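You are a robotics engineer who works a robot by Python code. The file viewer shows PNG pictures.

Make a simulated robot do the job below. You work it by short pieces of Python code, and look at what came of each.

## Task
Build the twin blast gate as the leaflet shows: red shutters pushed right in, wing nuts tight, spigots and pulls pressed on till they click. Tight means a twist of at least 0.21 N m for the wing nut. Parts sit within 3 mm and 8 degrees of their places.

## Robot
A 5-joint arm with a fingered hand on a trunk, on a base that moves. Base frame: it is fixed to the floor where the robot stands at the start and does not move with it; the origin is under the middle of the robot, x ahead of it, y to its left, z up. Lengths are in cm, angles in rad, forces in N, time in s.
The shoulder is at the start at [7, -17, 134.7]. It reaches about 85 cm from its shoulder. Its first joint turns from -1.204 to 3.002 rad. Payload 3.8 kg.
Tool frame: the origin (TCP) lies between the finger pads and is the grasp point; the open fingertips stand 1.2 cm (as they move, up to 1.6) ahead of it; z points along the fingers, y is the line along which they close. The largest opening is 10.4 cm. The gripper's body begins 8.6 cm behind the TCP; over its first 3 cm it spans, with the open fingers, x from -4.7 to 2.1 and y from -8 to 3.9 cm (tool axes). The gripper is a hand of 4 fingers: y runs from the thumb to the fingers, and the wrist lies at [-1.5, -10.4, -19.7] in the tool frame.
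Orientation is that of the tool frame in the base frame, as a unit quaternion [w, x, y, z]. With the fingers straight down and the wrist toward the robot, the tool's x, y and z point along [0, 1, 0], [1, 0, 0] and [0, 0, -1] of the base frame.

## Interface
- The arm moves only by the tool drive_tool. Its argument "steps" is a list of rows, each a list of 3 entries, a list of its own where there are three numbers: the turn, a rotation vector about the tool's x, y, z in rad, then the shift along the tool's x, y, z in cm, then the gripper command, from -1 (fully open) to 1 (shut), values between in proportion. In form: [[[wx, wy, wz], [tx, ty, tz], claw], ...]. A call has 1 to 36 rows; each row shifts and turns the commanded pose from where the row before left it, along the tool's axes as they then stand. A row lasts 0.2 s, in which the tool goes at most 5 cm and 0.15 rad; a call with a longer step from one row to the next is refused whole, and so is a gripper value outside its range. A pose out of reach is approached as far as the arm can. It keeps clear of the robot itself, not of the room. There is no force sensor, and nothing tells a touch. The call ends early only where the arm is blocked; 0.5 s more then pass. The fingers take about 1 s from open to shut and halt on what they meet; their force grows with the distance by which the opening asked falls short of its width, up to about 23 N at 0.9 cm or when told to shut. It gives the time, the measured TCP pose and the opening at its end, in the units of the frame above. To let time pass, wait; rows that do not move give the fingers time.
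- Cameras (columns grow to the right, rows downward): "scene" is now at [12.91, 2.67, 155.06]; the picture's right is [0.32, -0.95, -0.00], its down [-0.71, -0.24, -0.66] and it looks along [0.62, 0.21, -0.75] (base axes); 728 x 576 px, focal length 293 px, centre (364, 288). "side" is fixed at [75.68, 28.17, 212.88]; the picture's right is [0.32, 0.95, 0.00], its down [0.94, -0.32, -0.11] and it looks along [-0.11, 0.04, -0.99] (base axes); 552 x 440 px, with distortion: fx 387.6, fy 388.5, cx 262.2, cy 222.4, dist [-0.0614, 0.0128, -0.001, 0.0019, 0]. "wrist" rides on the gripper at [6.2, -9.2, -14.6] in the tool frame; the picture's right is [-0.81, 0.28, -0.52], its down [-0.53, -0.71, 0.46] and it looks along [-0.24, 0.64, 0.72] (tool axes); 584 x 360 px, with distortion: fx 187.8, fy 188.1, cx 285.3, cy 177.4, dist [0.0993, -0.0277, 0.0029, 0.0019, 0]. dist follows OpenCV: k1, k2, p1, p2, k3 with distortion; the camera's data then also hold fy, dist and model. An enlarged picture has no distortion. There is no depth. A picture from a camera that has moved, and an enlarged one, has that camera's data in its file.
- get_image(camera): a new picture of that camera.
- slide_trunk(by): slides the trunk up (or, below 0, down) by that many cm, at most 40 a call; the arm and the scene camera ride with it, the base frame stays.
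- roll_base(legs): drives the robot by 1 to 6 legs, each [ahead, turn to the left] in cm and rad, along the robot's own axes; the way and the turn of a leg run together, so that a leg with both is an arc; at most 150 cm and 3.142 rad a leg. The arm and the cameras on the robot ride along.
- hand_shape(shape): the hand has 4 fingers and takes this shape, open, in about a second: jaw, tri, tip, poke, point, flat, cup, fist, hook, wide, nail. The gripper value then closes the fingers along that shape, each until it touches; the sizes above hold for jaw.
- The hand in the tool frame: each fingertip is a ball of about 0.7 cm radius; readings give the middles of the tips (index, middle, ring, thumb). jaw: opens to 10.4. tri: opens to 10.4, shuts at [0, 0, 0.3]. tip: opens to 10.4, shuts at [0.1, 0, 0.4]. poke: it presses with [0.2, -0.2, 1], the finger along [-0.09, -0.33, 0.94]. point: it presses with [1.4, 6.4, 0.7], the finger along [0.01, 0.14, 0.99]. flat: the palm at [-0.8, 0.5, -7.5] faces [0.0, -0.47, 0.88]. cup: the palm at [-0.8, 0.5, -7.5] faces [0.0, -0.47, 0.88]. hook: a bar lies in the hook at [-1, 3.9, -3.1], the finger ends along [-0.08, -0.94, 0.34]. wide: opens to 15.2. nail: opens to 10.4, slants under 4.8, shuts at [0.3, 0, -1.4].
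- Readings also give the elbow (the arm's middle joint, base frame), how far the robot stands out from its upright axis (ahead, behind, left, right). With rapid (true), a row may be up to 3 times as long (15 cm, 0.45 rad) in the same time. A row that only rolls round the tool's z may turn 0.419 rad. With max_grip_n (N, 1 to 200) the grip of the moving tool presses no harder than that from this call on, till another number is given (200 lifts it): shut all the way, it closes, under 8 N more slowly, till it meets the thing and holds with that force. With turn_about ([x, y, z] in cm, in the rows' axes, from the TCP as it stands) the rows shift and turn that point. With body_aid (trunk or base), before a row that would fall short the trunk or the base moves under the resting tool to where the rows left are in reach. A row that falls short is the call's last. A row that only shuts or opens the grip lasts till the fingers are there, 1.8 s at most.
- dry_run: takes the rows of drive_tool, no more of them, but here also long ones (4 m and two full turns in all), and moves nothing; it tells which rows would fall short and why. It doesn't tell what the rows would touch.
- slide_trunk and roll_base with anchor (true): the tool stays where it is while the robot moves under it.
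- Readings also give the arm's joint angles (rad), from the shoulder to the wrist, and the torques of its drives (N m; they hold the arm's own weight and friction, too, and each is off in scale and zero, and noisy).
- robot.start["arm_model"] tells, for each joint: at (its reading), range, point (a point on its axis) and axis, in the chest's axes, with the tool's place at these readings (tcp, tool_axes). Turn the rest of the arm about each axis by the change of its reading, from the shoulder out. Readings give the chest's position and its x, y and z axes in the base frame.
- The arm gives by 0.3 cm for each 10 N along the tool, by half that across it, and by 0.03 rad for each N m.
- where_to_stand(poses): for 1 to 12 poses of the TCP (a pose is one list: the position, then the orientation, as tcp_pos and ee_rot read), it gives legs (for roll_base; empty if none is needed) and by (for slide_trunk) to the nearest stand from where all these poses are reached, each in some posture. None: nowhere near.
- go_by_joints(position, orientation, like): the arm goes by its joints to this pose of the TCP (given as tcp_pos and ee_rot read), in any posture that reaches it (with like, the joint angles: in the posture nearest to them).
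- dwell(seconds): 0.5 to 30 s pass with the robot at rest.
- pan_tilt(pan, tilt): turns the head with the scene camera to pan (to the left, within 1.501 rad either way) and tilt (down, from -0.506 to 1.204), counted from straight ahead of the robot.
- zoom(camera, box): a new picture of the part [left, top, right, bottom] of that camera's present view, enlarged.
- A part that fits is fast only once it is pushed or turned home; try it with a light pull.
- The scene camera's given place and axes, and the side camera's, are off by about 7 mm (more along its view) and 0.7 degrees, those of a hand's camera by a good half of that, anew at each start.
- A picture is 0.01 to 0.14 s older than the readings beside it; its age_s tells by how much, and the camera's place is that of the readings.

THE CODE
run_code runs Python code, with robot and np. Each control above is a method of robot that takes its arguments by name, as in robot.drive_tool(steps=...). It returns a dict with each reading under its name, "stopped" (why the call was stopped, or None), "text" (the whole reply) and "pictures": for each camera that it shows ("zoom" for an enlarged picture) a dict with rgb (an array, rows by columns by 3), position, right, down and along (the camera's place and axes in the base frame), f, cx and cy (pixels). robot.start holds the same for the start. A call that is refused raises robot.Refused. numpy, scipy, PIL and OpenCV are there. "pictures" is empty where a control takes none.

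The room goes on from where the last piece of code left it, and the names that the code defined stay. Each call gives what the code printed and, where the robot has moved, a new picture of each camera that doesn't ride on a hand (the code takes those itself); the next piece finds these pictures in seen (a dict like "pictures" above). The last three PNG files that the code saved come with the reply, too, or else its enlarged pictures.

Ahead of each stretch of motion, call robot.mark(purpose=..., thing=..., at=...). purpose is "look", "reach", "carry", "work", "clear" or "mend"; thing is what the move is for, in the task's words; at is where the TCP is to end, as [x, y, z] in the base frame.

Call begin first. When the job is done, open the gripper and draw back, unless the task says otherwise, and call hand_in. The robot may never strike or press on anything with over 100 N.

Request:
begin()

```text
The code runs in /workdir/runs/start0.
time_s: 0.0
tcp_pos: [41.11, -24.29, 102.86]
ee_rot: [0.0, 0.707, 0.707, -0.001]
grip_width: 10.35
shape: jaw
fingertips: [[0.51, 5.78, 0.28], [-1.13, 5.86, 0.48], [-2.72, 5.88, -0.01], [0.0, -5.87, 0.14]]
joint angles: [-0.925, 2.489, 0.0, 2.421, 0.0, -0.85, 2.489]
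joint torques: [9.08, 4.85, -0.65, 0.78, -0.06, -0.45, 0.07]
elbow: [30.33, -37.53, 148.72]
trunk travel left (down, up): [-79.9, 14.1]
robot x, y, heading: [-0.26, -0.18, 0.001]
stands out: [48.7, 27.2, 30.9, 45.2]
chest position: [0.01, -0.1, 134.74]
chest axes: [[1.0, 0.0, -0.0001], [0.0, 1.0, 0.0002], [0.0001, -0.0002, 1.0]]
head pan, tilt: [0.328, 0.85]
at 0 s; pictures: scene, side
```

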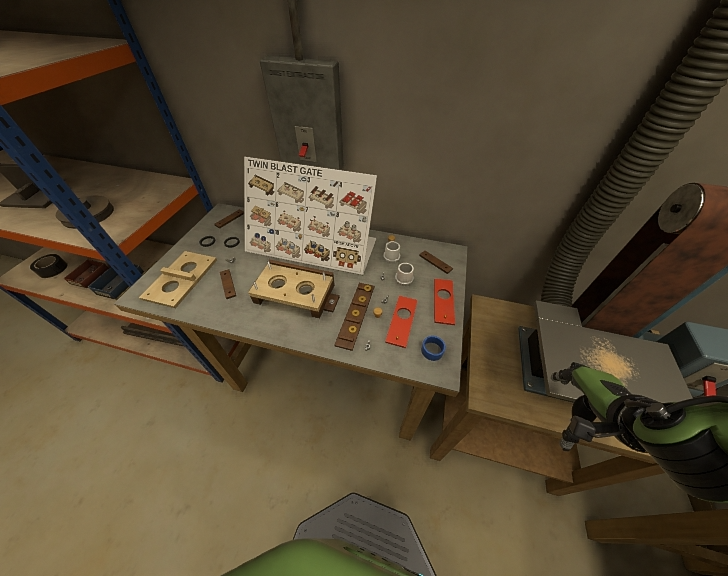

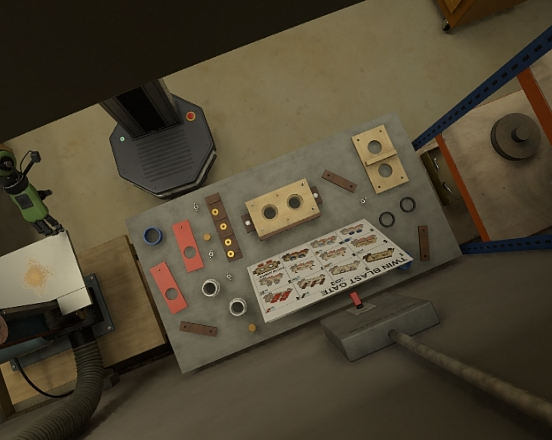

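```python
print(robot.start.keys())
for k,v in robot.start.items():
    if k not in('pictures','text'): print(k,v)
for k,v in robot.start['pictures'].items():
    print(k,{a:b for a,b in v.items() if a!='rgb'})
r=robot.zoom(camera='scene',box=[236,150,386,280])
print(r['text'])
print({a:b for a,b in r['pictures']['zoom'].items() if a!='rgb'}, r['pictures']['zoom']['rgb'].shape)
```

```text
dict_keys(['stopped', 'text', 'time_s', 'tcp_pos', 'ee_rot', 'grip_width', 'shape', 'fingertips', 'joint angles', 'joint torques', 'elbow', 'trunk travel left (down, up)', 'robot x, y, heading', 'stands out', 'chest position', 'chest axes', 'head pan, tilt', 'pictures', 'arm_model'])
stopped None
time_s 0.0
tcp_pos [41.11, -24.29, 102.86]
ee_rot [0.0, 0.707, 0.707, -0.001]
grip_width 10.35
shape jaw
fingertips [[0.51, 5.78, 0.28], [-1.13, 5.86, 0.48], [-2.72, 5.88, -0.01], [0.0, -5.87, 0.14]]
joint angles [-0.925, 2.489, 0.0, 2.421, 0.0, -0.85, 2.489]
joint torques [9.08, 4.85, -0.65, 0.78, -0.06, -0.45, 0.07]
elbow [30.33, -37.53, 148.72]
trunk travel left (down, up) [-79.9, 14.1]
robot x, y, heading [-0.26, -0.18, 0.001]
stands out [48.7, 27.2, 30.9, 45.2]
chest position [0.01, -0.1, 134.74]
chest axes [[1.0, 0.0, -0.0001], [0.0, 1.0, 0.0002], [0.0001, -0.0002, 1.0]]
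head pan, tilt [0.328, 0.85]
arm_model {'at': [-0.92537, 2.48866, 0.0, 2.4206, 0.0, -0.85015, 2.48866], 'range': [[-1.15192, 2.96706], [-0.40143, 2.56563], [0.0, 0.0], [0.03491, 2.51327], [0.0, 0.0], [-2.00713, 2.00713], [-3.00197, 3.00197]], 'point': [[6.99, -10.01, 0.01], [6.99, -16.93, 0.01], [13.46, -23.12, 4.88], [30.32, -37.55, 13.87], [32.18, -34.6, 4.99], [30.65, -25.81, -12.1], [33.96, -25.81, -16.49]], 'axis': [[0.0, -1.0, 0.0002], [-0.6015, 0.0002, 0.7989], [0.0, 0.0, 0.0], [0.4853, 0.7944, 0.3652], [0.0, 0.0, 0.0], [0.4853, 0.7944, 0.3652], [0.6018, -0.0004, -0.7987]], 'slides': [False, False, False, False, False, False, False], 'tcp': [41.09, -24.32, -31.83], 'tool_axes': [[0.0002, 1.0, -0.0004], [1.0, -0.0002, -0.0001], [-0.0001, -0.0004, -1.0]]}
scene {'position': array([ 12.91,   2.67, 155.06]), 'right': array([ 3.228e-01, -9.465e-01, -2.000e-04]), 'down': array([-0.7116, -0.2426, -0.6594]), 'along': array([ 0.624 ,  0.213 , -0.7518]), 'f': 292.9, 'cx': 364.0, 'cy': 288.0, 'age_s': 0.108}
wrist {'position': array([ 31.95, -18.05, 117.49]), 'right': array([ 0.2752, -0.81  ,  0.5178]), 'down': array([-0.7137, -0.533 , -0.4544]), 'along': array([ 0.644 , -0.2445, -0.7249]), 'f': 187.8, 'cx': 285.3, 'cy': 177.4, 'fy': 188.1, 'dist': array([ 0.0993, -0.0277,  0.0029,  0.0019,  0.    ]), 'model': 'radial', 'age_s': 0.108}
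side {'position': array([ 75.68,  28.17, 212.88]), 'right': array([0.3212, 0.947 , 0.    ]), 'down': array([ 0.941 , -0.3192, -0.112 ]), 'along': array([-0.1061,  0.036 , -0.9937]), 'f': 387.6, 'cx': 262.2, 'cy': 222.4, 'fy': 388.5, 'dist': array([-0.0614,  0.0128, -0.001 ,  0.0019,  0.    ]), 'model': 'radial', 'age_s': 0.109}
4.43 times; it has an f, cx and cy of its own
{'position': array([ 12.91,   2.67, 155.06]), 'right': array([ 3.228e-01, -9.465e-01, -2.000e-04]), 'down': array([-0.7116, -0.2426, -0.6594]), 'along': array([ 0.624 ,  0.213 , -0.7518]), 'f': 1297.8, 'cx': 598.8, 'cy': 611.4, 'age_s': 0.108} (576, 728, 3)
at 0 s; pictures: 002_zoom.png
```

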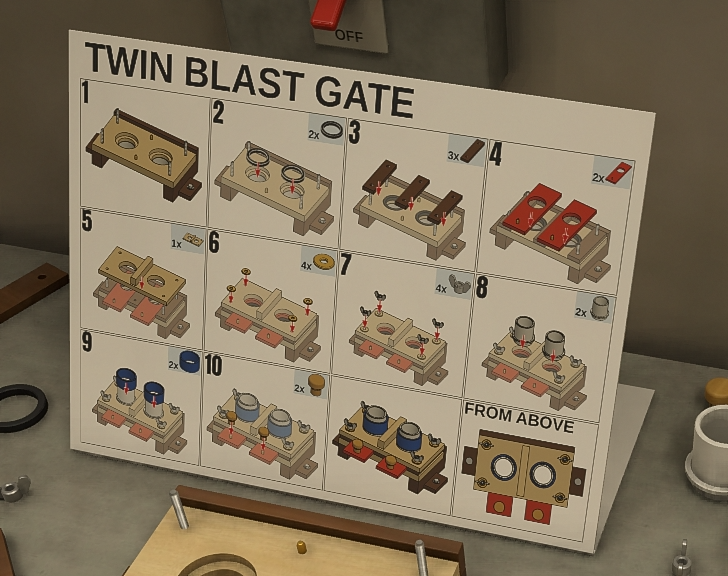

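```python
from PIL import Image
import cv2
def Z(cam,box,name=None):
    r=robot.zoom(camera=cam,box=[float(b) for b in box])
    p=r['pictures']['zoom']
    if name: Image.fromarray(p['rgb']).save(name)
    return p
def Zs(cam,box,name,s=1.5):
    p=Z(cam,box)
    im=Image.fromarray(p['rgb']); im=im.resize((int(im.width*s),int(im.height*s)),Image.LANCZOS); im.save(name); return p
Zs('scene',[243,163,313,233],'a.png',2)
Zs('scene',[303,170,378,240],'b.png',2)
Zs('scene',[243,212,373,277],'c.png',2)
```

```text
at 0 s; pictures: a.png, b.png, c.png
```

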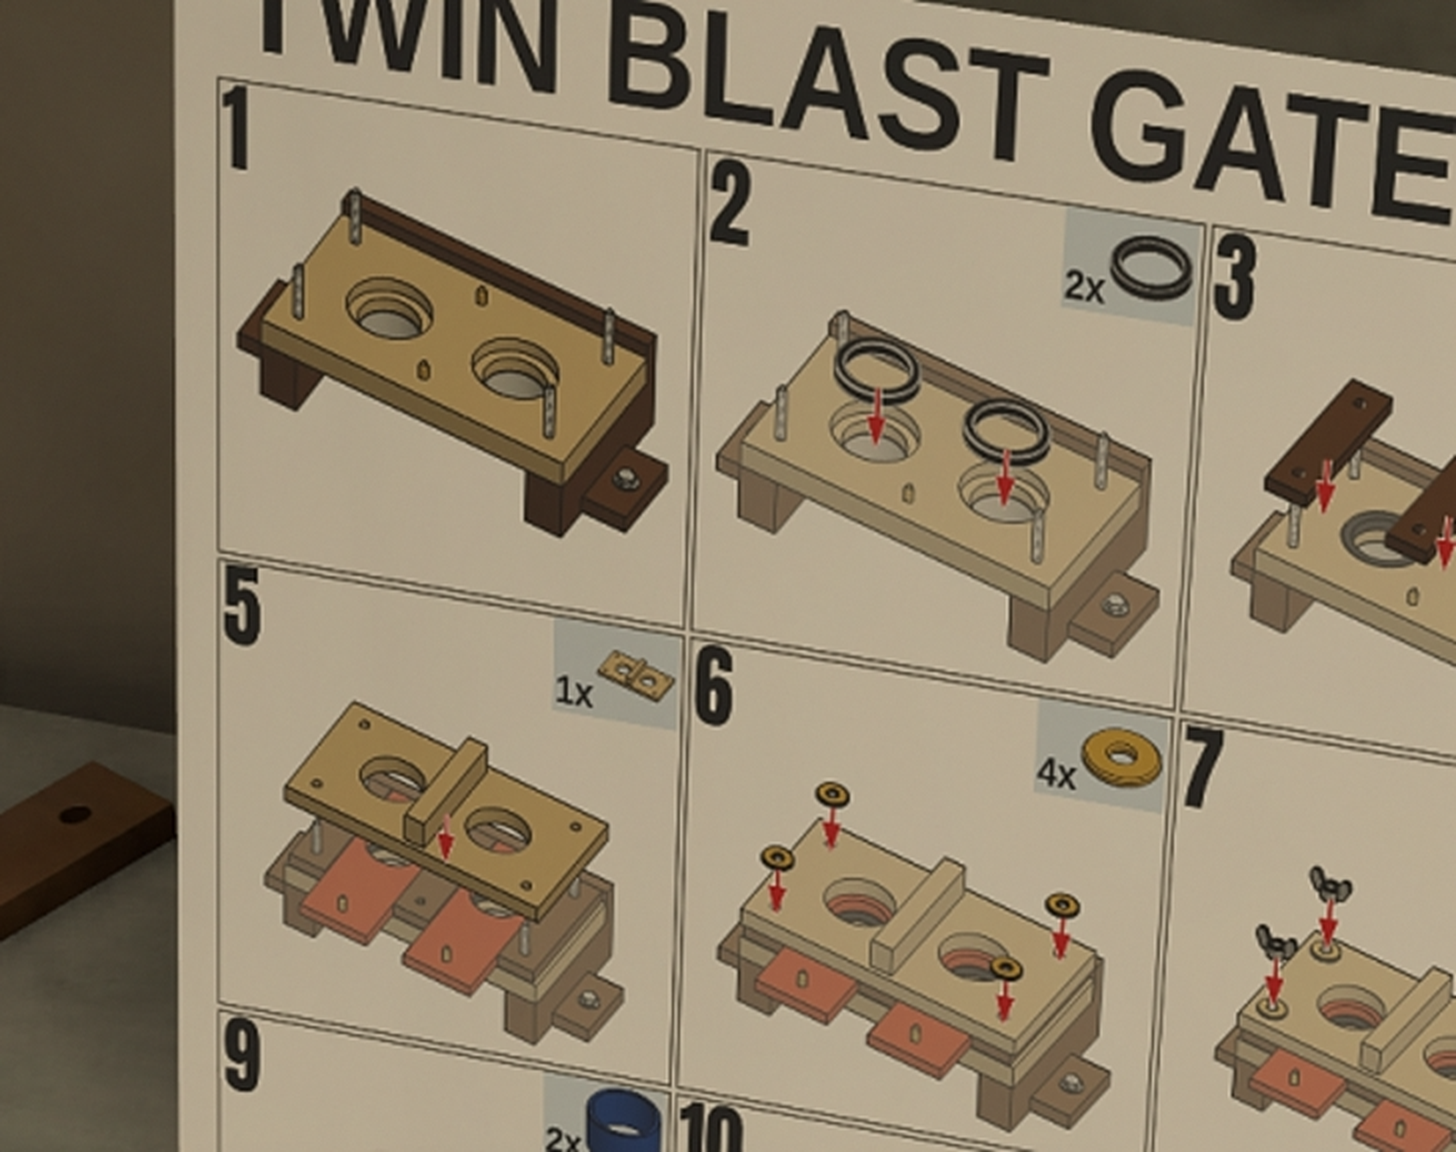

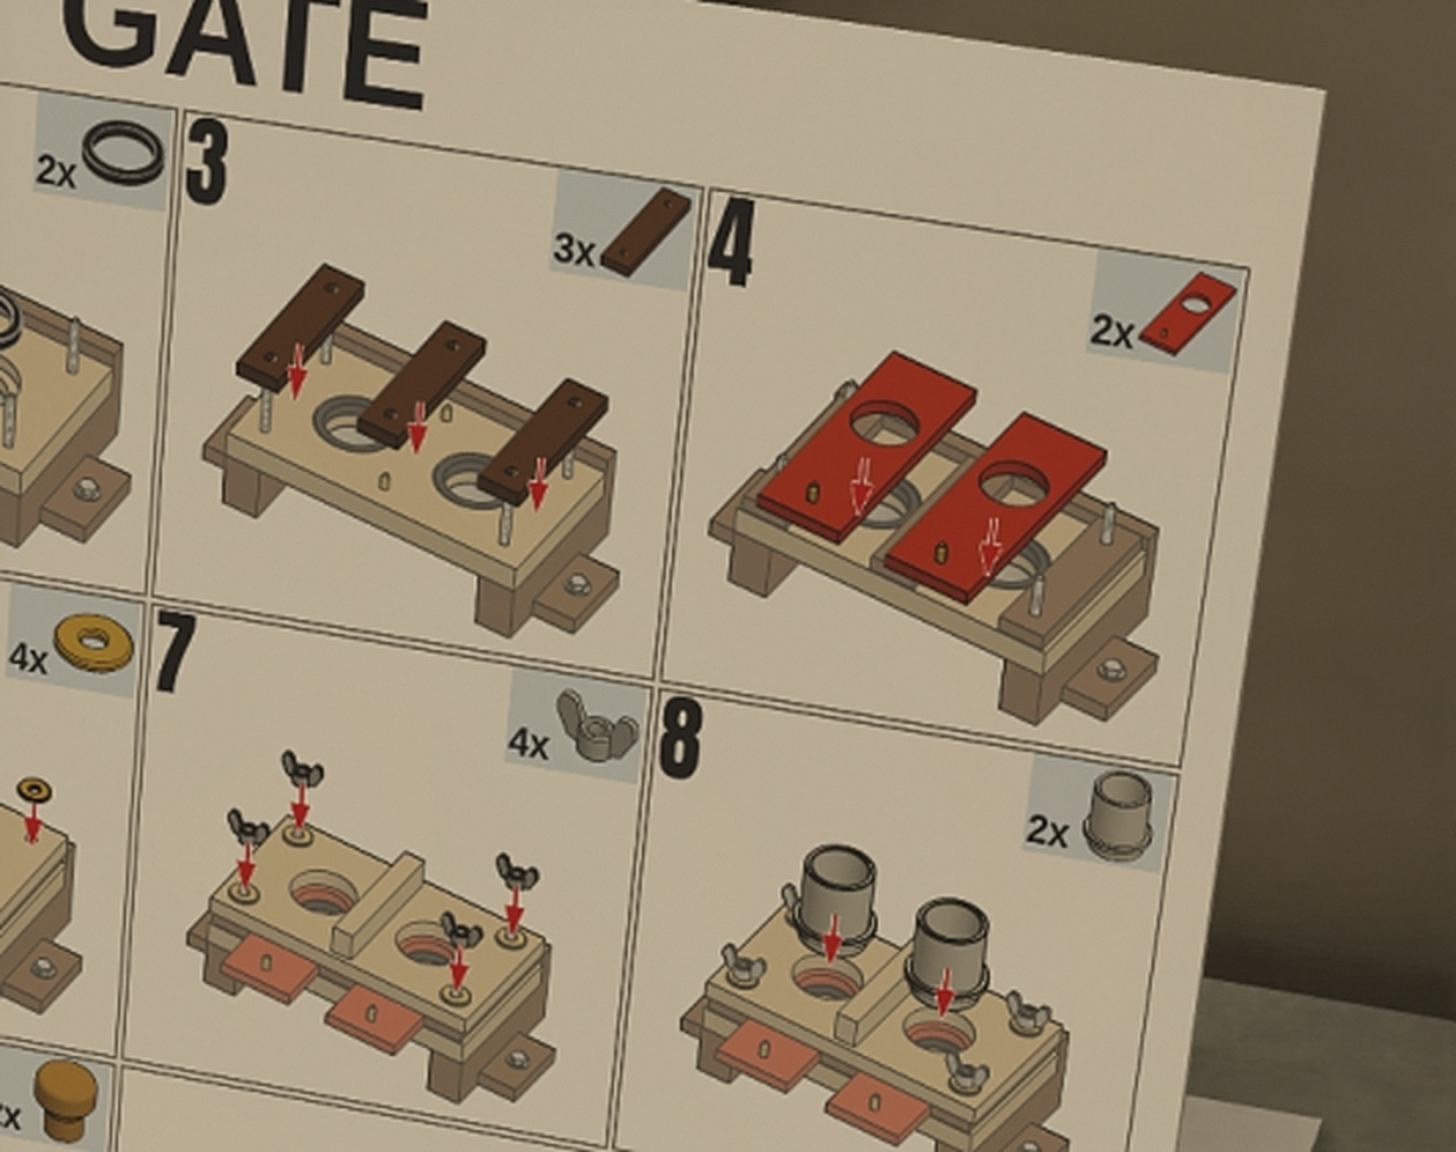

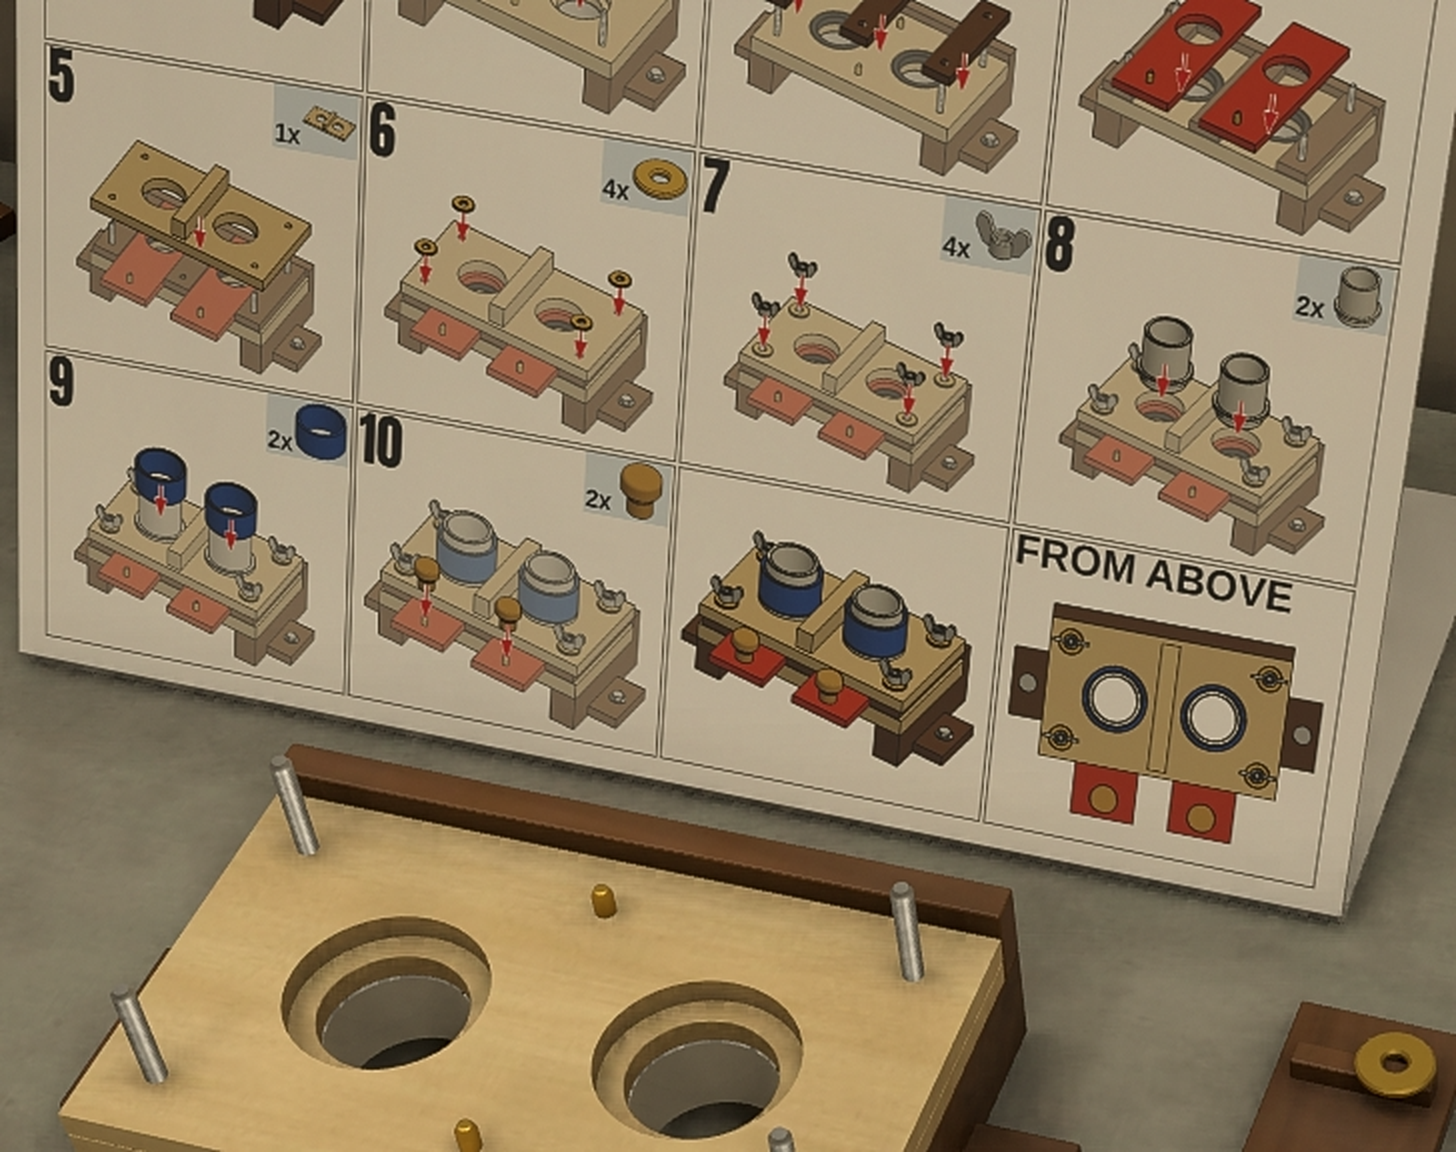

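```python
Zs('scene',[120,195,260,315],'a.png',2)
Zs('scene',[330,225,470,365],'b.png',2)
Zs('side',[120,110,460,380],'c.png',2.5)
```

```text
at 0 s; pictures: a.png, b.png, c.png
```

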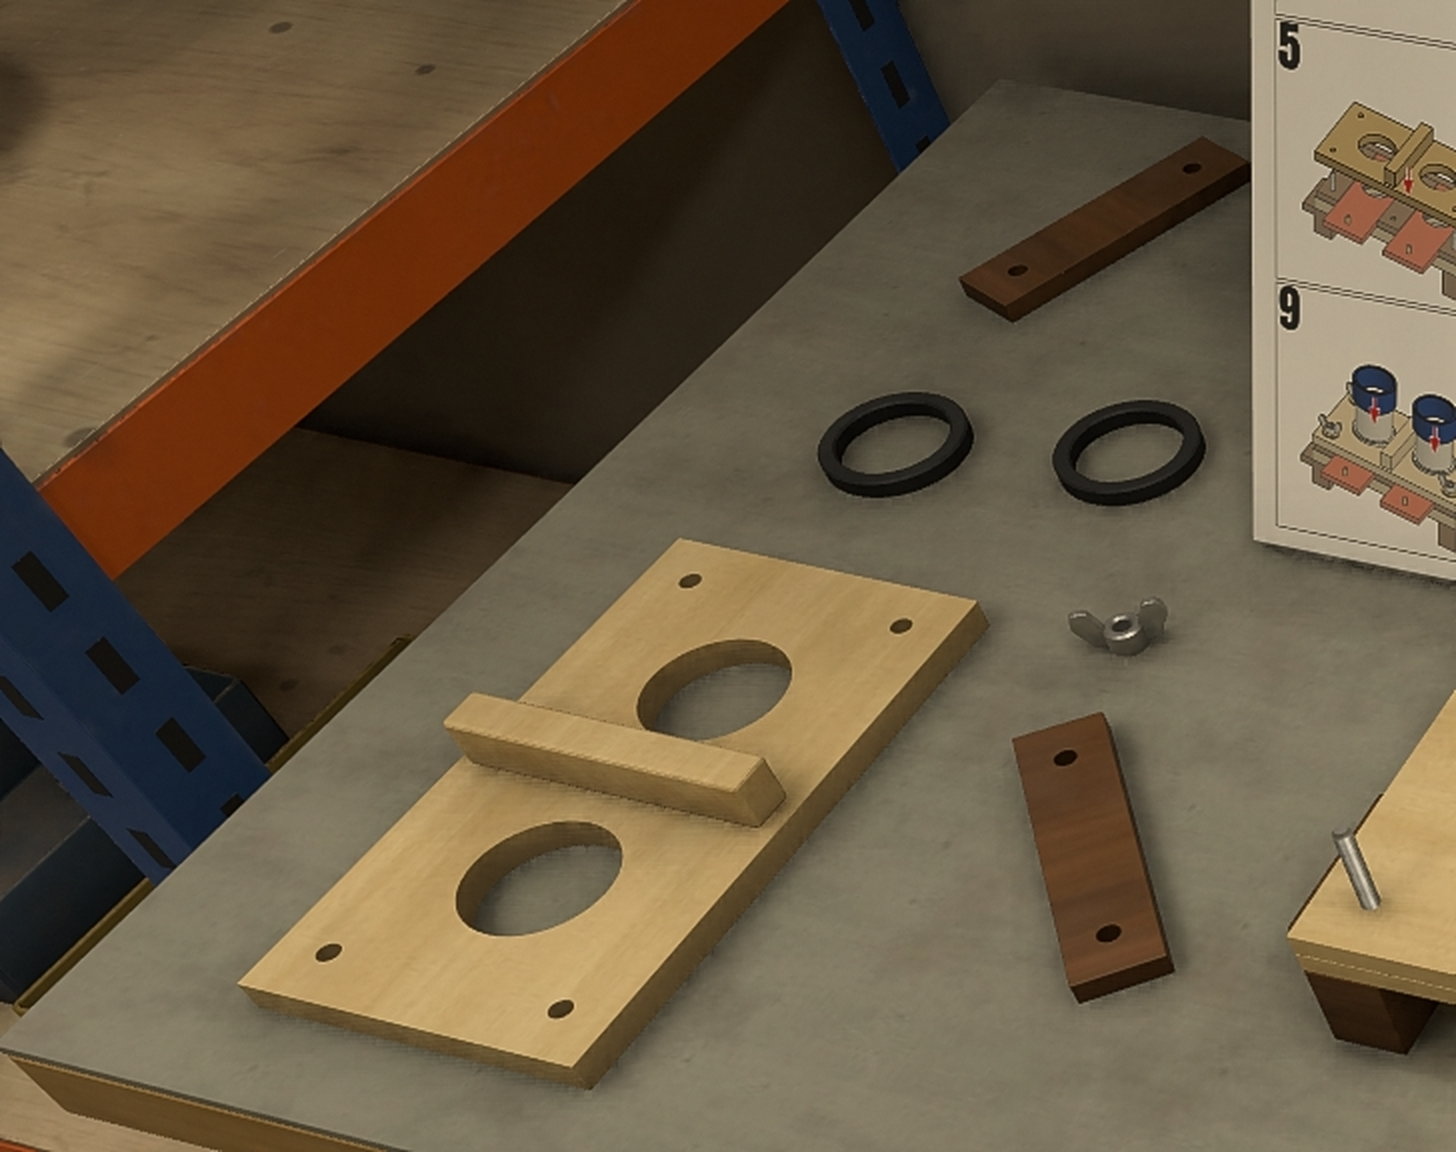

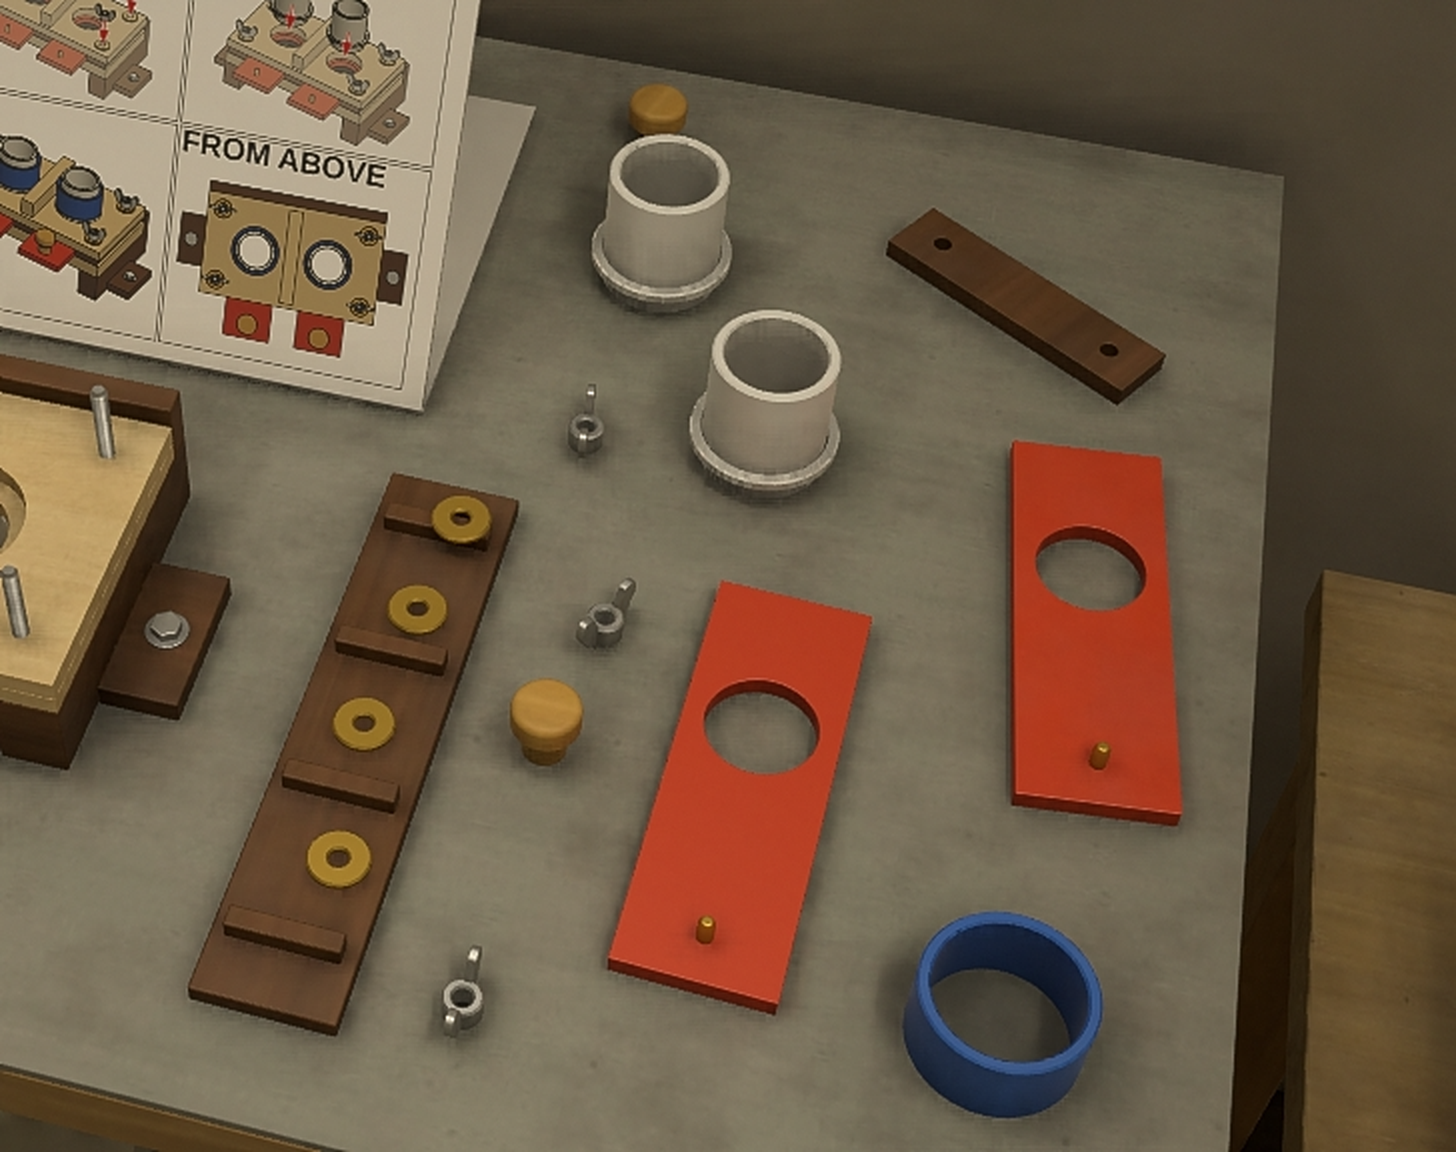

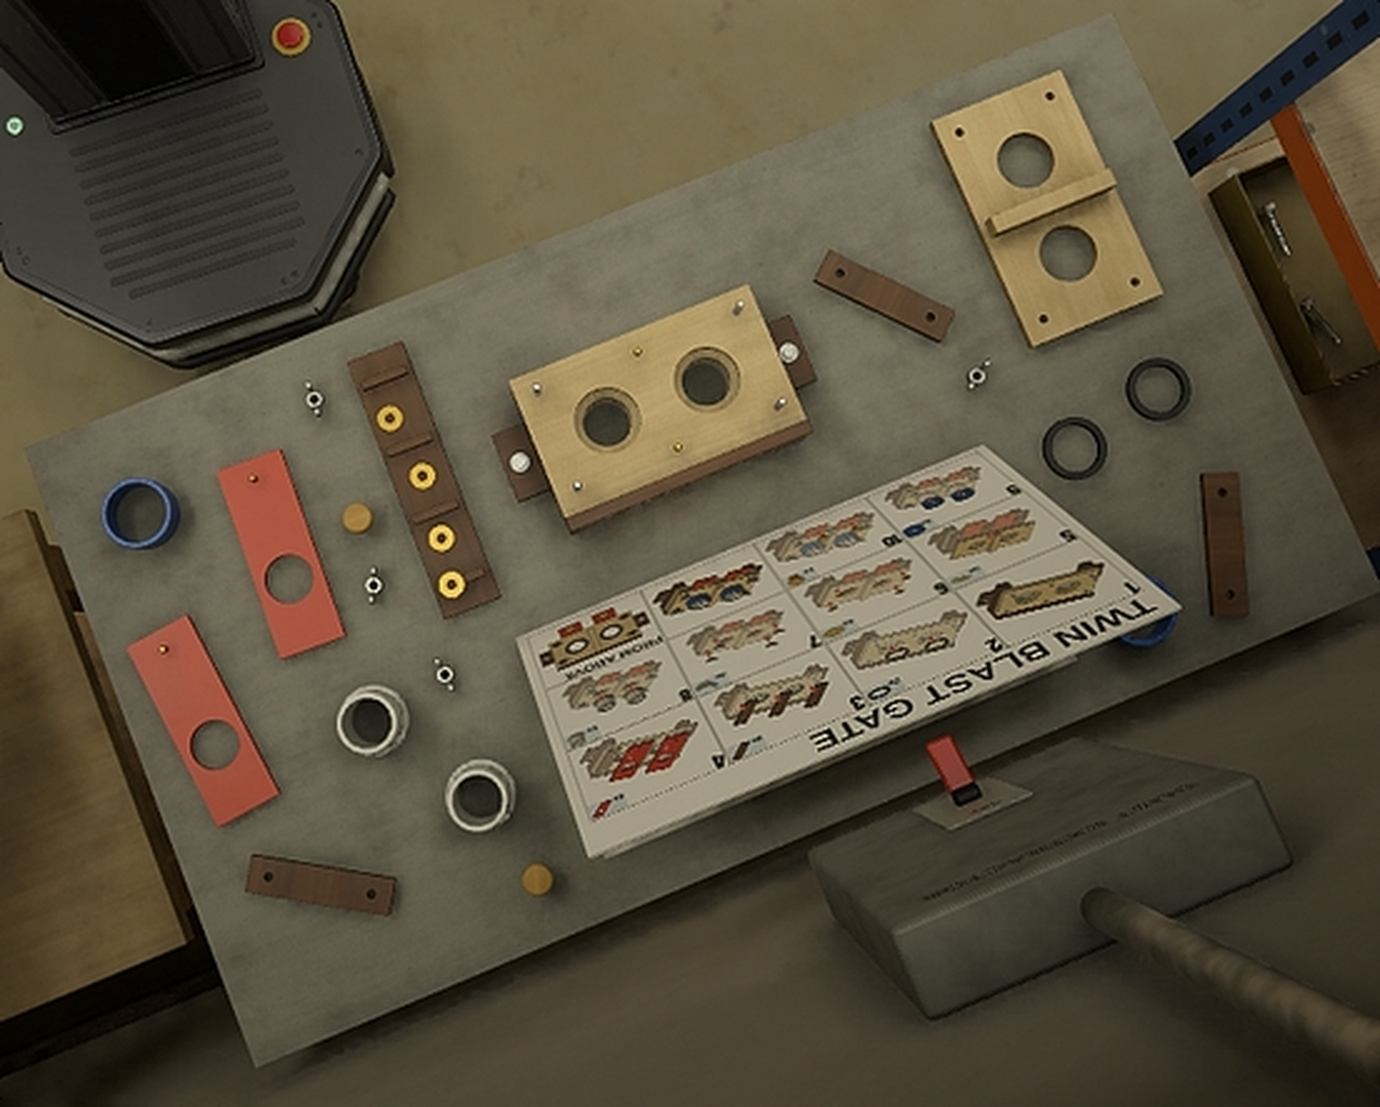

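```python
from scipy.spatial.transform import Rotation as Rot
from scipy.optimize import least_squares
np.set_printoptions(precision=3,suppress=True,linewidth=160)
pa=Z('scene',[120,195,260,315]); pb=Z('scene',[330,225,470,365]); pc=Z('side',[120,110,460,380]); pd=Z('scene',[243,212,373,277])
def ray(p,u,v,s=1):
    u=(u+0.5)/s-0.5; v=(v+0.5)/s-0.5
    d=p['along']+p['right']*(u-p['cx'])/p['f']+p['down']*(v-p['cy'])/p['f']
    return np.array(p['position'],float),d/np.linalg.norm(d)
def tri(rays):
    A=np.zeros((3,3));b=np.zeros(3)
    for o,d in rays:
        M=np.eye(3)-np.outer(d,d);A+=M;b+=M@o
    x=np.linalg.solve(A,b)
    return x,[np.linalg.norm(np.cross(x-o,d)) for o,d in rays]
def onz(r,z):
    o,d=r; return o+d*(z-o[2])/d[2]
for n,p,a,c in [('lid h1',pa,(328,952),(1049,96)),('lid h2',pa,(560,1009),(959,132)),('lid h3',pa,(690,581),(1134,282)),('lid h4',pa,(901,626),(1043,318)),
 ('spA1',pa,(1108,933),(840,273)),('spA2',pa,(1065,757),(930,317)),('spB1',pa,(1017,270),(1222,492)),('spB2',pa,(1191,168),(1230,594)),
 ('ring1',pa,(895,440),(1158,388)),('ring2',pa,(1128,448),(1074,447)),('nutL',pa,(1122,624),(977,376)),
 ('spC1',pb,(942,244),(371,894)),('spC2',pb,(1109,350),(268,877)),('w1',pb,(339,857),(389,417)),('w2',pb,(363,722),(422,476)),('w3',pb,(417,608),(441,538)),('w4',pb,(461,517),(451,584)),
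 ('pull1',pb,(546,707),(357,518)),('pull2',pb,(658,103),(537,880)),('collar1',pb,(1009,993),(137,515)),('spig1',pb,(776,356),(368,724)),('spig2',pb,(669,173),(477,799)),
 ('nut1',pb,(463,996),(314,399)),('nut2',pb,(605,617),(373,585)),('nut3',pb,(586,426),(444,675)),('pin1',pb,(706,923),(253,479)),('pin2',pb,(1101,749),(162,649)),
 ('corner',pb,(1284,177),(257,1067)),('corner2',pa,(0,1050),(1112,14)),
 ('dowelB',pd,(602,889),(678,448)),('dowelF',pd,(467,1125),(637,352))]:
    x,e=tri([ray(p,*a,2),ray(pc,*c,2.5)]); print(n,x,np.round(e,2))
r=robot.dry_run(steps=[[[0,0,0],[0,10,0],-1]]); print(r)
r=robot.dry_run(steps=[[[0,0,0],[30,10,0],-1]]); print(r['text'])
r=robot.dry_run(steps=[[[0,0,0],[0,0,15],-1]]); print(r['text'])
r=robot.dry_run(steps=[[[0,0,0.5],[0,0,0],-1]]); print(r['text'])
```

```text
lid h1 [45.477 80.386 88.638] [0.74 0.74]
lid h2 [46.001 72.193 88.506] [0.68 0.68]
lid h3 [62.629 81.355 88.876] [0.75 0.75]
lid h4 [63.12  73.151 88.81 ] [0.65 0.65]
spA1 [54.15  58.778 88.075] [0.59 0.59]
spA2 [60.028 64.525 88.3  ] [0.63 0.63]
spB1 [81.187 81.844 88.912] [0.71 0.71]
spB2 [89.082 79.405 88.996] [0.7 0.7]
ring1 [71.553 80.171 88.459] [0.69 0.69]
ring2 [73.941 71.91  88.43 ] [0.65 0.65]
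nutL [65.907 66.438 88.465] [0.63 0.63]
spC1 [89.714  6.41  87.981] [0.29 0.29]
spC2 [85.873 -0.986 87.817] [0.26 0.26]
w1 [53.802 19.528 87.806] [0.34 0.34]
w2 [59.282 20.623 87.79 ] [0.39 0.39]
w3 [64.618 20.507 87.869] [0.37 0.37]
w4 [68.486 20.156 88.781] [0.35 0.35]
pull1 [61.032 14.639 89.014] [0.34 0.34]
pull2 [92.632 19.374 89.72 ] [0.35 0.35]
collar1 [55.138 -2.185 88.878] [0.27 0.27]
spig1 [76.942 10.829 92.103] [0.26 0.26]
spig2 [85.015 17.11  92.637] [0.29 0.29]
nut1 [50.355 14.092 87.468] [0.32 0.32]
nut2 [66.49  14.057 87.732] [0.34 0.34]
nut3 [75.198 17.303 87.891] [0.37 0.37]
pin1 [55.166  7.429 87.923] [0.31 0.31]
pin2 [66.014 -3.58  88.173] [0.28 0.28]
corner [99.628 -6.47  87.075] [0.15 0.15]
corner2 [39.979 88.735 86.975] [0.78 0.78]
dowelB [64.193 40.758 92.755] [0.49 0.49]
dowelF [55.873 40.205 92.609] [0.49 0.49]
{'stopped': None, 'text': 'would fall short: row 1 (row 1: joint 2 at its end (1 is at the shoulder); short by 7.1 cm and 0.0 rad; no clear posture reaches the last pose from here; it does with the base 10.0 cm ahead and 0.0 to the left; with body_aid the robot looks for a place from which the rows are in reach)\nfingertips at the last pose, as now bent (base frame): [[56.9, -23.7, 102.5], [57.0, -25.4, 102.4], [57.0, -27.1, 102.8], [45.2, -24.3, 102.6]]', 'would fall short': 'row 1 (row 1: joint 2 at its end (1 is at the shoulder); short by 7.1 cm and 0.0 rad; no clear posture reaches the last pose from here; it does with the base 10.0 cm ahead and 0.0 to the left; with body_aid the robot looks for a place from which the rows are in reach)', 'fingertips at the last pose, as now bent (base frame)': [[56.9, -23.7, 102.5], [57.0, -25.4, 102.4], [57.0, -27.1, 102.8], [45.2, -24.3, 102.6]], 'pictures': {}}
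would fall short: row 1 (row 1: joint 2 at its end (1 is at the shoulder); short by 30.8 cm and 0.0 rad; no clear posture reaches the last pose from here; with body_aid the robot looks for a place from which the rows are in reach)
fingertips at the last pose, as now bent (base frame): [[56.9, 6.3, 102.5], [57.0, 4.6, 102.4], [57.0, 2.9, 102.8], [45.2, 5.7, 102.6]]
would fall short: row 1 (row 1: the arm can't take that pose from this posture; short by 14.7 cm and 0.0 rad; the last pose is in reach with the trunk moved by -15.0 cm; with body_aid the robot looks for a place from which the rows are in reach)
fingertips at the last pose, as now bent (base frame): [[46.9, -23.7, 87.5], [47.0, -25.4, 87.4], [47.0, -27.1, 87.8], [35.2, -24.3, 87.6]]
would fall short: row 1 (row 1: the arm can't take that pose from this posture; short by 0.1 cm and 0.471 rad; no clear posture reaches the last pose from here; with body_aid the robot looks for a place from which the rows are in reach)
fingertips at the last pose, as now bent (base frame): [[46.5, -26.6, 102.5], [45.7, -28.1, 102.4], [44.9, -29.6, 102.8], [35.9, -21.5, 102.6]]
at 0 s; pictures: scene, side, 010_zoom.png, 011_zoom.png, 012_zoom.png
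```

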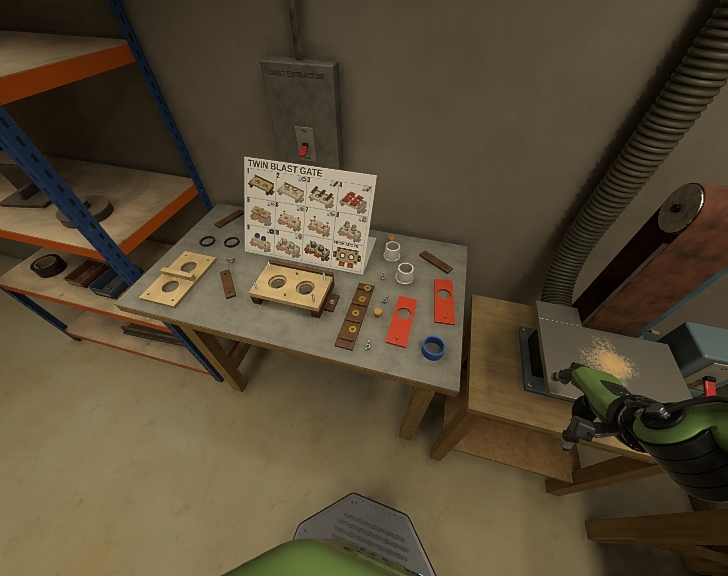

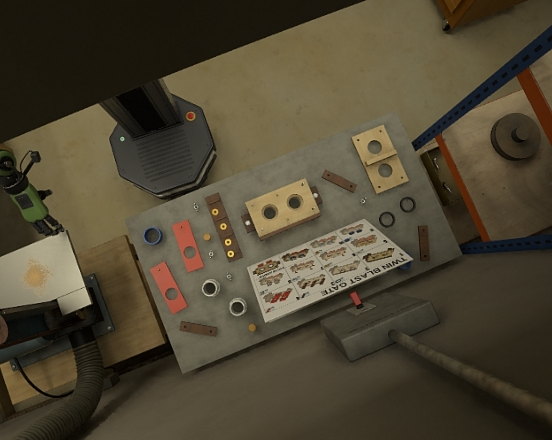

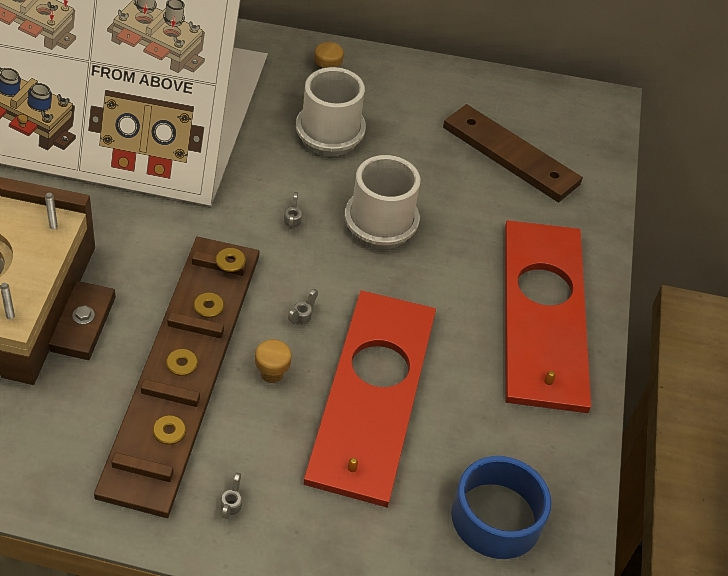

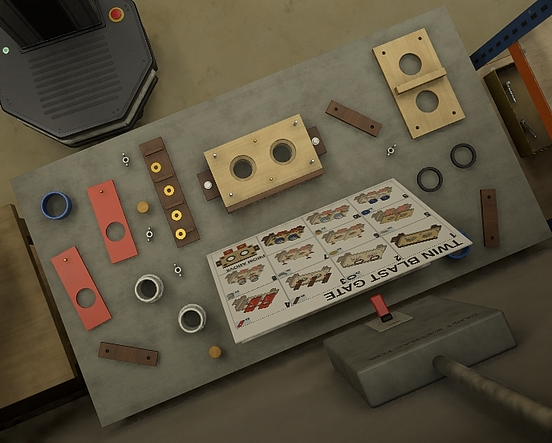

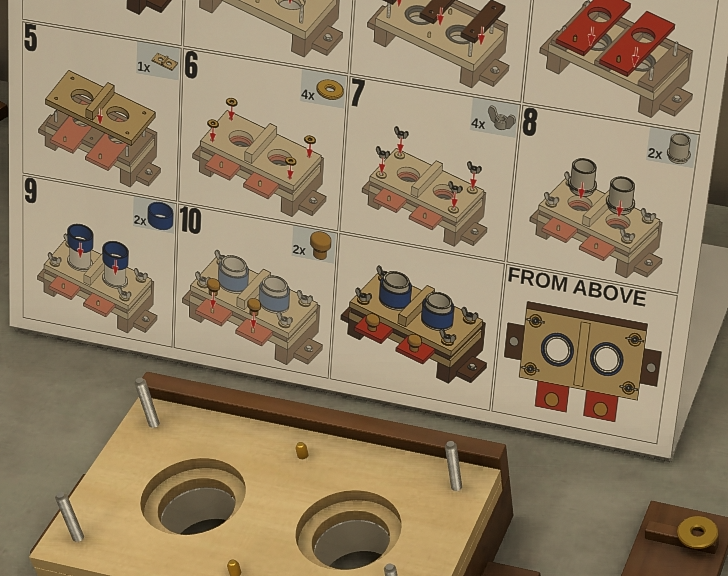

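```python
AM=robot.start['arm_model']
IDX=[0,1,3,5,6]
Q0=np.array(AM['at'])[IDX]; PT=np.array(AM['point'])[IDX]; AX=np.array(AM['axis'])[IDX]; AX/=np.linalg.norm(AX,axis=1)[:,None]
RNG=np.array(AM['range'])[IDX]
T0=np.eye(4); T0[:3,:3]=Rot.from_matrix(np.array(AM['tool_axes']).T).as_matrix(); T0[:3,3]=AM['tcp']
def rotm(a,t):
    K=np.array([[0,-a[2],a[1]],[a[2],0,-a[0]],[-a[1],a[0],0]]); return np.eye(3)+np.sin(t)*K+(1-np.cos(t))*K@K
def fk(q,all=False):
    T=np.eye(4); Ts=[]
    for i in range(5):
        R=rotm(AX[i],q[i]-Q0[i]); E=np.eye(4);E[:3,:3]=R;E[:3,3]=PT[i]-R@PT[i]; T=T@E; Ts.append(T)
    return (T@T0,Ts) if all else T@T0
def Rdown(psi):
    c,s=np.cos(psi),np.sin(psi)
    return np.array([[-s,c,0],[c,s,0],[0,0,-1.]]).T
print(fk(Q0))
# zero pose
T,Ts=fk(np.zeros(5),True)
for i in range(5): print(i,(Ts[i]@np.r_[PT[i],1])[:3],Ts[i][:3,:3]@AX[i])
print(T)
# sample vertical-tool manifold
a7t=T0[:3,:3].T@AX[4]; Wt=T0[:3,:3].T@(PT[3]-T0[:3,3]); print(a7t,Wt)
rng=np.random.default_rng(0)
S=[]
for k in range(60000):
    q=rng.uniform(RNG[:,0],RNG[:,1]); q[3]=0
    T,Ts=fk(q,True)
    n=Ts[2][:3,:3]@AX[2]; a=Ts[3][:3,:3]@AX[4]; b=np.cross(n,a)
    A=np.hypot(a[2],b[2])
    if A<a7t[2]: continue
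    ph=np.arctan2(b[2],a[2]); d=np.arccos(-a7t[2]/A)
    for t in (ph+d,ph-d):
        t=(t+np.pi)%(2*np.pi)-np.pi
        if abs(t)>2.0: continue
        q2=q.copy(); q2[3]=t; q2[4]=0
        T,Ts=fk(q2,True); a7=Ts[3][:3,:3]@AX[4]; z=T[:3,2]; dn=np.array([0,0,-1.])
        u=z-a7*(z@a7); v=dn-a7*(dn@a7); q2[4]=np.arctan2(a7@np.cross(u,v),u@v)
        if abs(q2[4])>3.0: continue
        T=fk(q2); S.append(np.r_[q2,T[:3,3],np.arctan2(T[1,1],T[0,1]),(Ts[2]@np.r_[PT[2],1])[:3]])
S=np.array(S); print(S.shape)
np.save('S.npy',S)
try:
    import matplotlib; print('mpl')
except Exception as e: print(e)
```

```text
[[  0.     1.    -0.    41.09]
 [  1.    -0.    -0.   -24.32]
 [ -0.    -0.    -1.   -31.83]
 [  0.     0.     0.     1.  ]]
0 [  6.99 -10.01   0.01] [ 0. -1.  0.]
1 [  6.991 -16.93    0.011] [-1.  0.  0.]
2 [  9.953 -16.942 -33.942] [-0. -1.  0.]
3 [  6.982 -16.952 -62.289] [-0. -1.  0.]
4 [  6.981 -16.956 -67.787] [-0. -0. -1.]
[[  0.      0.799  -0.602   3.443]
 [  1.     -0.     -0.    -15.464]
 [ -0.     -0.602  -0.799 -84.329]
 [  0.      0.      0.      1.   ]]
[0.    0.602 0.799] [ -1.5   -10.442 -19.728]
(36622, 12)
No module named 'matplotlib'
at 0 s; pictures: none, as the robot has not moved
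```

```python
import time, os
print(os.cpu_count())
SH=np.array([6.991,-16.935,0.011])
E1=np.array([2.962,-33.953]); E2=np.array([-2.971,-28.347])
def wrap(a): return (a+np.pi)%(2*np.pi)-np.pi
def arm3(W,br):
    d=W-SH; L=np.linalg.norm(d); l1=np.linalg.norm(E1); l2=np.linalg.norm(E2)
    c=(L*L-l1*l1-l2*l2)/(2*l1*l2)
    if abs(c)>1: return None
    a1=np.arctan2(E1[0],-E1[1]); a2=np.arctan2(E2[0],-E2[1])
    j4=np.arccos(c)+a1-a2
    px=E1[0]+l2*np.sin(a2+j4); pz=E1[1]-l2*np.cos(a2+j4)
    s=d[1]/pz
    if abs(s)>1: return None
    j2=np.arcsin(s) if br==0 else np.pi-np.arcsin(s)
    j1=wrap(np.arctan2(d[0],-d[2])-np.arctan2(px,-pz*np.cos(j2)))
    return j1,j2,j4
Tz=fk(np.zeros(5))
def ik_res(p,R,br):
    W=p+R@Wt; r=arm3(W,br)
    if r is None: return None
    j1,j2,j4=r
    R3=rotm([0,-1,0],j1)@rotm([-1,0,0],j2)@rotm([0,-1,0],j4)
    a=R3.T@R@a7t
    j6=np.arctan2(a[0],-a[2])
    M=(R3@rotm([0,-1,0],j6)).T@R@Tz[:3,:3].T
    j7=-np.arctan2(M[1,0]-M[0,1],M[0,0]+M[1,1])
    return np.array([j1,j2,j4,j6,j7]),np.arcsin(a[1])
def inrange(q,m=0.03): return np.all(q>RNG[:,0]+m) and np.all(q<RNG[:,1]-m)
print(ik_res(T0[:3,3],T0[:3,:3],1),Q0)
def yaws(p,br):
    out=[];prev=None
    for psi in np.radians(np.arange(-180,181,3)):
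        r=ik_res(p,Rdown(psi),br)
        if r and prev and r[1]*prev[1]<=0 and inrange(r[0]): out.append(int(round(np.degrees(psi))))
        prev=r
    return out
for x in (35,45,55,65,72):
    print('x',x)
    for y in (10,0,-8,-15.4,-25,-35,-45,-55):
        print('  y',y,' | '.join(f"z{z}:{yaws(np.array([x,y,z]),0)}{yaws(np.array([x,y,z]),1) or ''}" for z in (-58,-50,-40,-30,-20,-10)))
Zs('scene',[236,250,346,330],'a.png',2)
Zs('side',[236,170,328,244],'b.png',2.5)
```

```text
2
(array([-0.926,  2.489,  2.421, -0.85 ,  2.489]), np.float64(5.552840837094159e-05)) [-0.925  2.489  2.421 -0.85   2.489]
x 35
  y 10 z-58:[] | z-50:[] | z-40:[] | z-30:[] | z-20:[] | z-10:[]
  y 0 z-58:[24, 162] | z-50:[] | z-40:[] | z-30:[] | z-20:[] | z-10:[]
  y -8 z-58:[12] | z-50:[15] | z-40:[18] | z-30:[] | z-20:[] | z-10:[]
  y -15.4 z-58:[3] | z-50:[3] | z-40:[3] | z-30:[] | z-20:[] | z-10:[][69]
  y -25 z-58:[-12] | z-50:[-15] | z-40:[-21] | z-30:[] | z-20:[] | z-10:[]
  y -35 z-58:[-27] | z-50:[-33] | z-40:[-54][93] | z-30:[] | z-20:[] | z-10:[]
  y -45 z-58:[-147, -48] | z-50:[-75] | z-40:[] | z-30:[] | z-20:[] | z-10:[]
  y -55 z-58:[-153, -141, -90] | z-50:[] | z-40:[][42] | z-30:[] | z-20:[] | z-10:[]
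x 45
  y 10 z-58:[] | z-50:[] | z-40:[] | z-30:[] | z-20:[] | z-10:[]
  y 0 z-58:[24] | z-50:[30] | z-40:[] | z-30:[] | z-20:[] | z-10:[]
  y -8 z-58:[12] | z-50:[15] | z-40:[18] | z-30:[21] | z-20:[] | z-10:[]
  y -15.4 z-58:[3] | z-50:[3] | z-40:[3] | z-30:[3] | z-20:[] | z-10:[]
  y -25 z-58:[-12] | z-50:[-15] | z-40:[-21] | z-30:[-24][9] | z-20:[][69] | z-10:[][78]
  y -35 z-58:[-27] | z-50:[-36] | z-40:[-45] | z-30:[][69] | z-20:[] | z-10:[]
  y -45 z-58:[-45] | z-50:[-57] | z-40:[-78][-18] | z-30:[][66] | z-20:[] | z-10:[]
  y -55 z-58:[-66] | z-50:[-84] | z-40:[-105][-21] | z-30:[][39] | z-20:[][66] | z-10:[][72]
x 55
  y 10 z-58:[39] | z-50:[] | z-40:[] | z-30:[] | z-20:[] | z-10:[]
  y 0 z-58:[24] | z-50:[27] | z-40:[33] | z-30:[36] | z-20:[] | z-10:[]
  y -8 z-58:[12] | z-50:[15] | z-40:[15] | z-30:[18] | z-20:[] | z-10:[]
  y -15.4 z-58:[3] | z-50:[3] | z-40:[3] | z-30:[3] | z-20:[] | z-10:[]
  y -25 z-58:[-12] | z-50:[-15] | z-40:[-18] | z-30:[-21] | z-20:[] | z-10:[]
  y -35 z-58:[-27] | z-50:[-30] | z-40:[-36] | z-30:[-42][3] | z-20:[][33] | z-10:[][45]
  y -45 z-58:[-39] | z-50:[-48] | z-40:[-57] | z-30:[-63][3] | z-20:[][33] | z-10:[][45]
  y -55 z-58:[] | z-50:[-60] | z-40:[-72] | z-30:[-75][-9] | z-20:[-75][18] | z-10:[-66][27]
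x 65
  y 10 z-58:[] | z-50:[33] | z-40:[] | z-30:[] | z-20:[] | z-10:[]
  y 0 z-58:[] | z-50:[24] | z-40:[27] | z-30:[27] | z-20:[27] | z-10:[24]
  y -8 z-58:[12] | z-50:[12] | z-40:[12] | z-30:[15] | z-20:[15] | z-10:[12]
  y -15.4 z-58:[3] | z-50:[3] | z-40:[3] | z-30:[3] | z-20:[3] | z-10:[]
  y -25 z-58:[-9] | z-50:[-12] | z-40:[-15] | z-30:[-15] | z-20:[-15] | z-10:[]
  y -35 z-58:[] | z-50:[-24] | z-40:[-30] | z-30:[-30] | z-20:[-33] | z-10:[-30]
  y -45 z-58:[] | z-50:[-36] | z-40:[-42] | z-30:[-45] | z-20:[-45][0] | z-10:[-39][9]
  y -55 z-58:[] | z-50:[] | z-40:[-48] | z-30:[-51] | z-20:[-51] | z-10:[-42][-6]
x 72
  y 10 z-58:[] | z-50:[] | z-40:[] | z-30:[33] | z-20:[30] | z-10:[27]
  y 0 z-58:[] | z-50:[] | z-40:[21] | z-30:[21] | z-20:[21] | z-10:[21]
  y -8 z-58:[] | z-50:[] | z-40:[12] | z-30:[12] | z-20:[12] | z-10:[12]
  y -15.4 z-58:[] | z-50:[3] | z-40:[3] | z-30:[3] | z-20:[3] | z-10:[3]
  y -25 z-58:[] | z-50:[] | z-40:[-12] | z-30:[-12] | z-20:[-12] | z-10:[-12]
  y -35 z-58:[] | z-50:[] | z-40:[-24] | z-30:[-24] | z-20:[-24] | z-10:[-21]
  y -45 z-58:[] | z-50:[] | z-40:[] | z-30:[-33] | z-20:[-33] | z-10:[-27]
  y -55 z-58:[] | z-50:[] | z-40:[] | z-30:[] | z-20:[] | z-10:[]
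at 0 s; pictures: a.png, b.png
```

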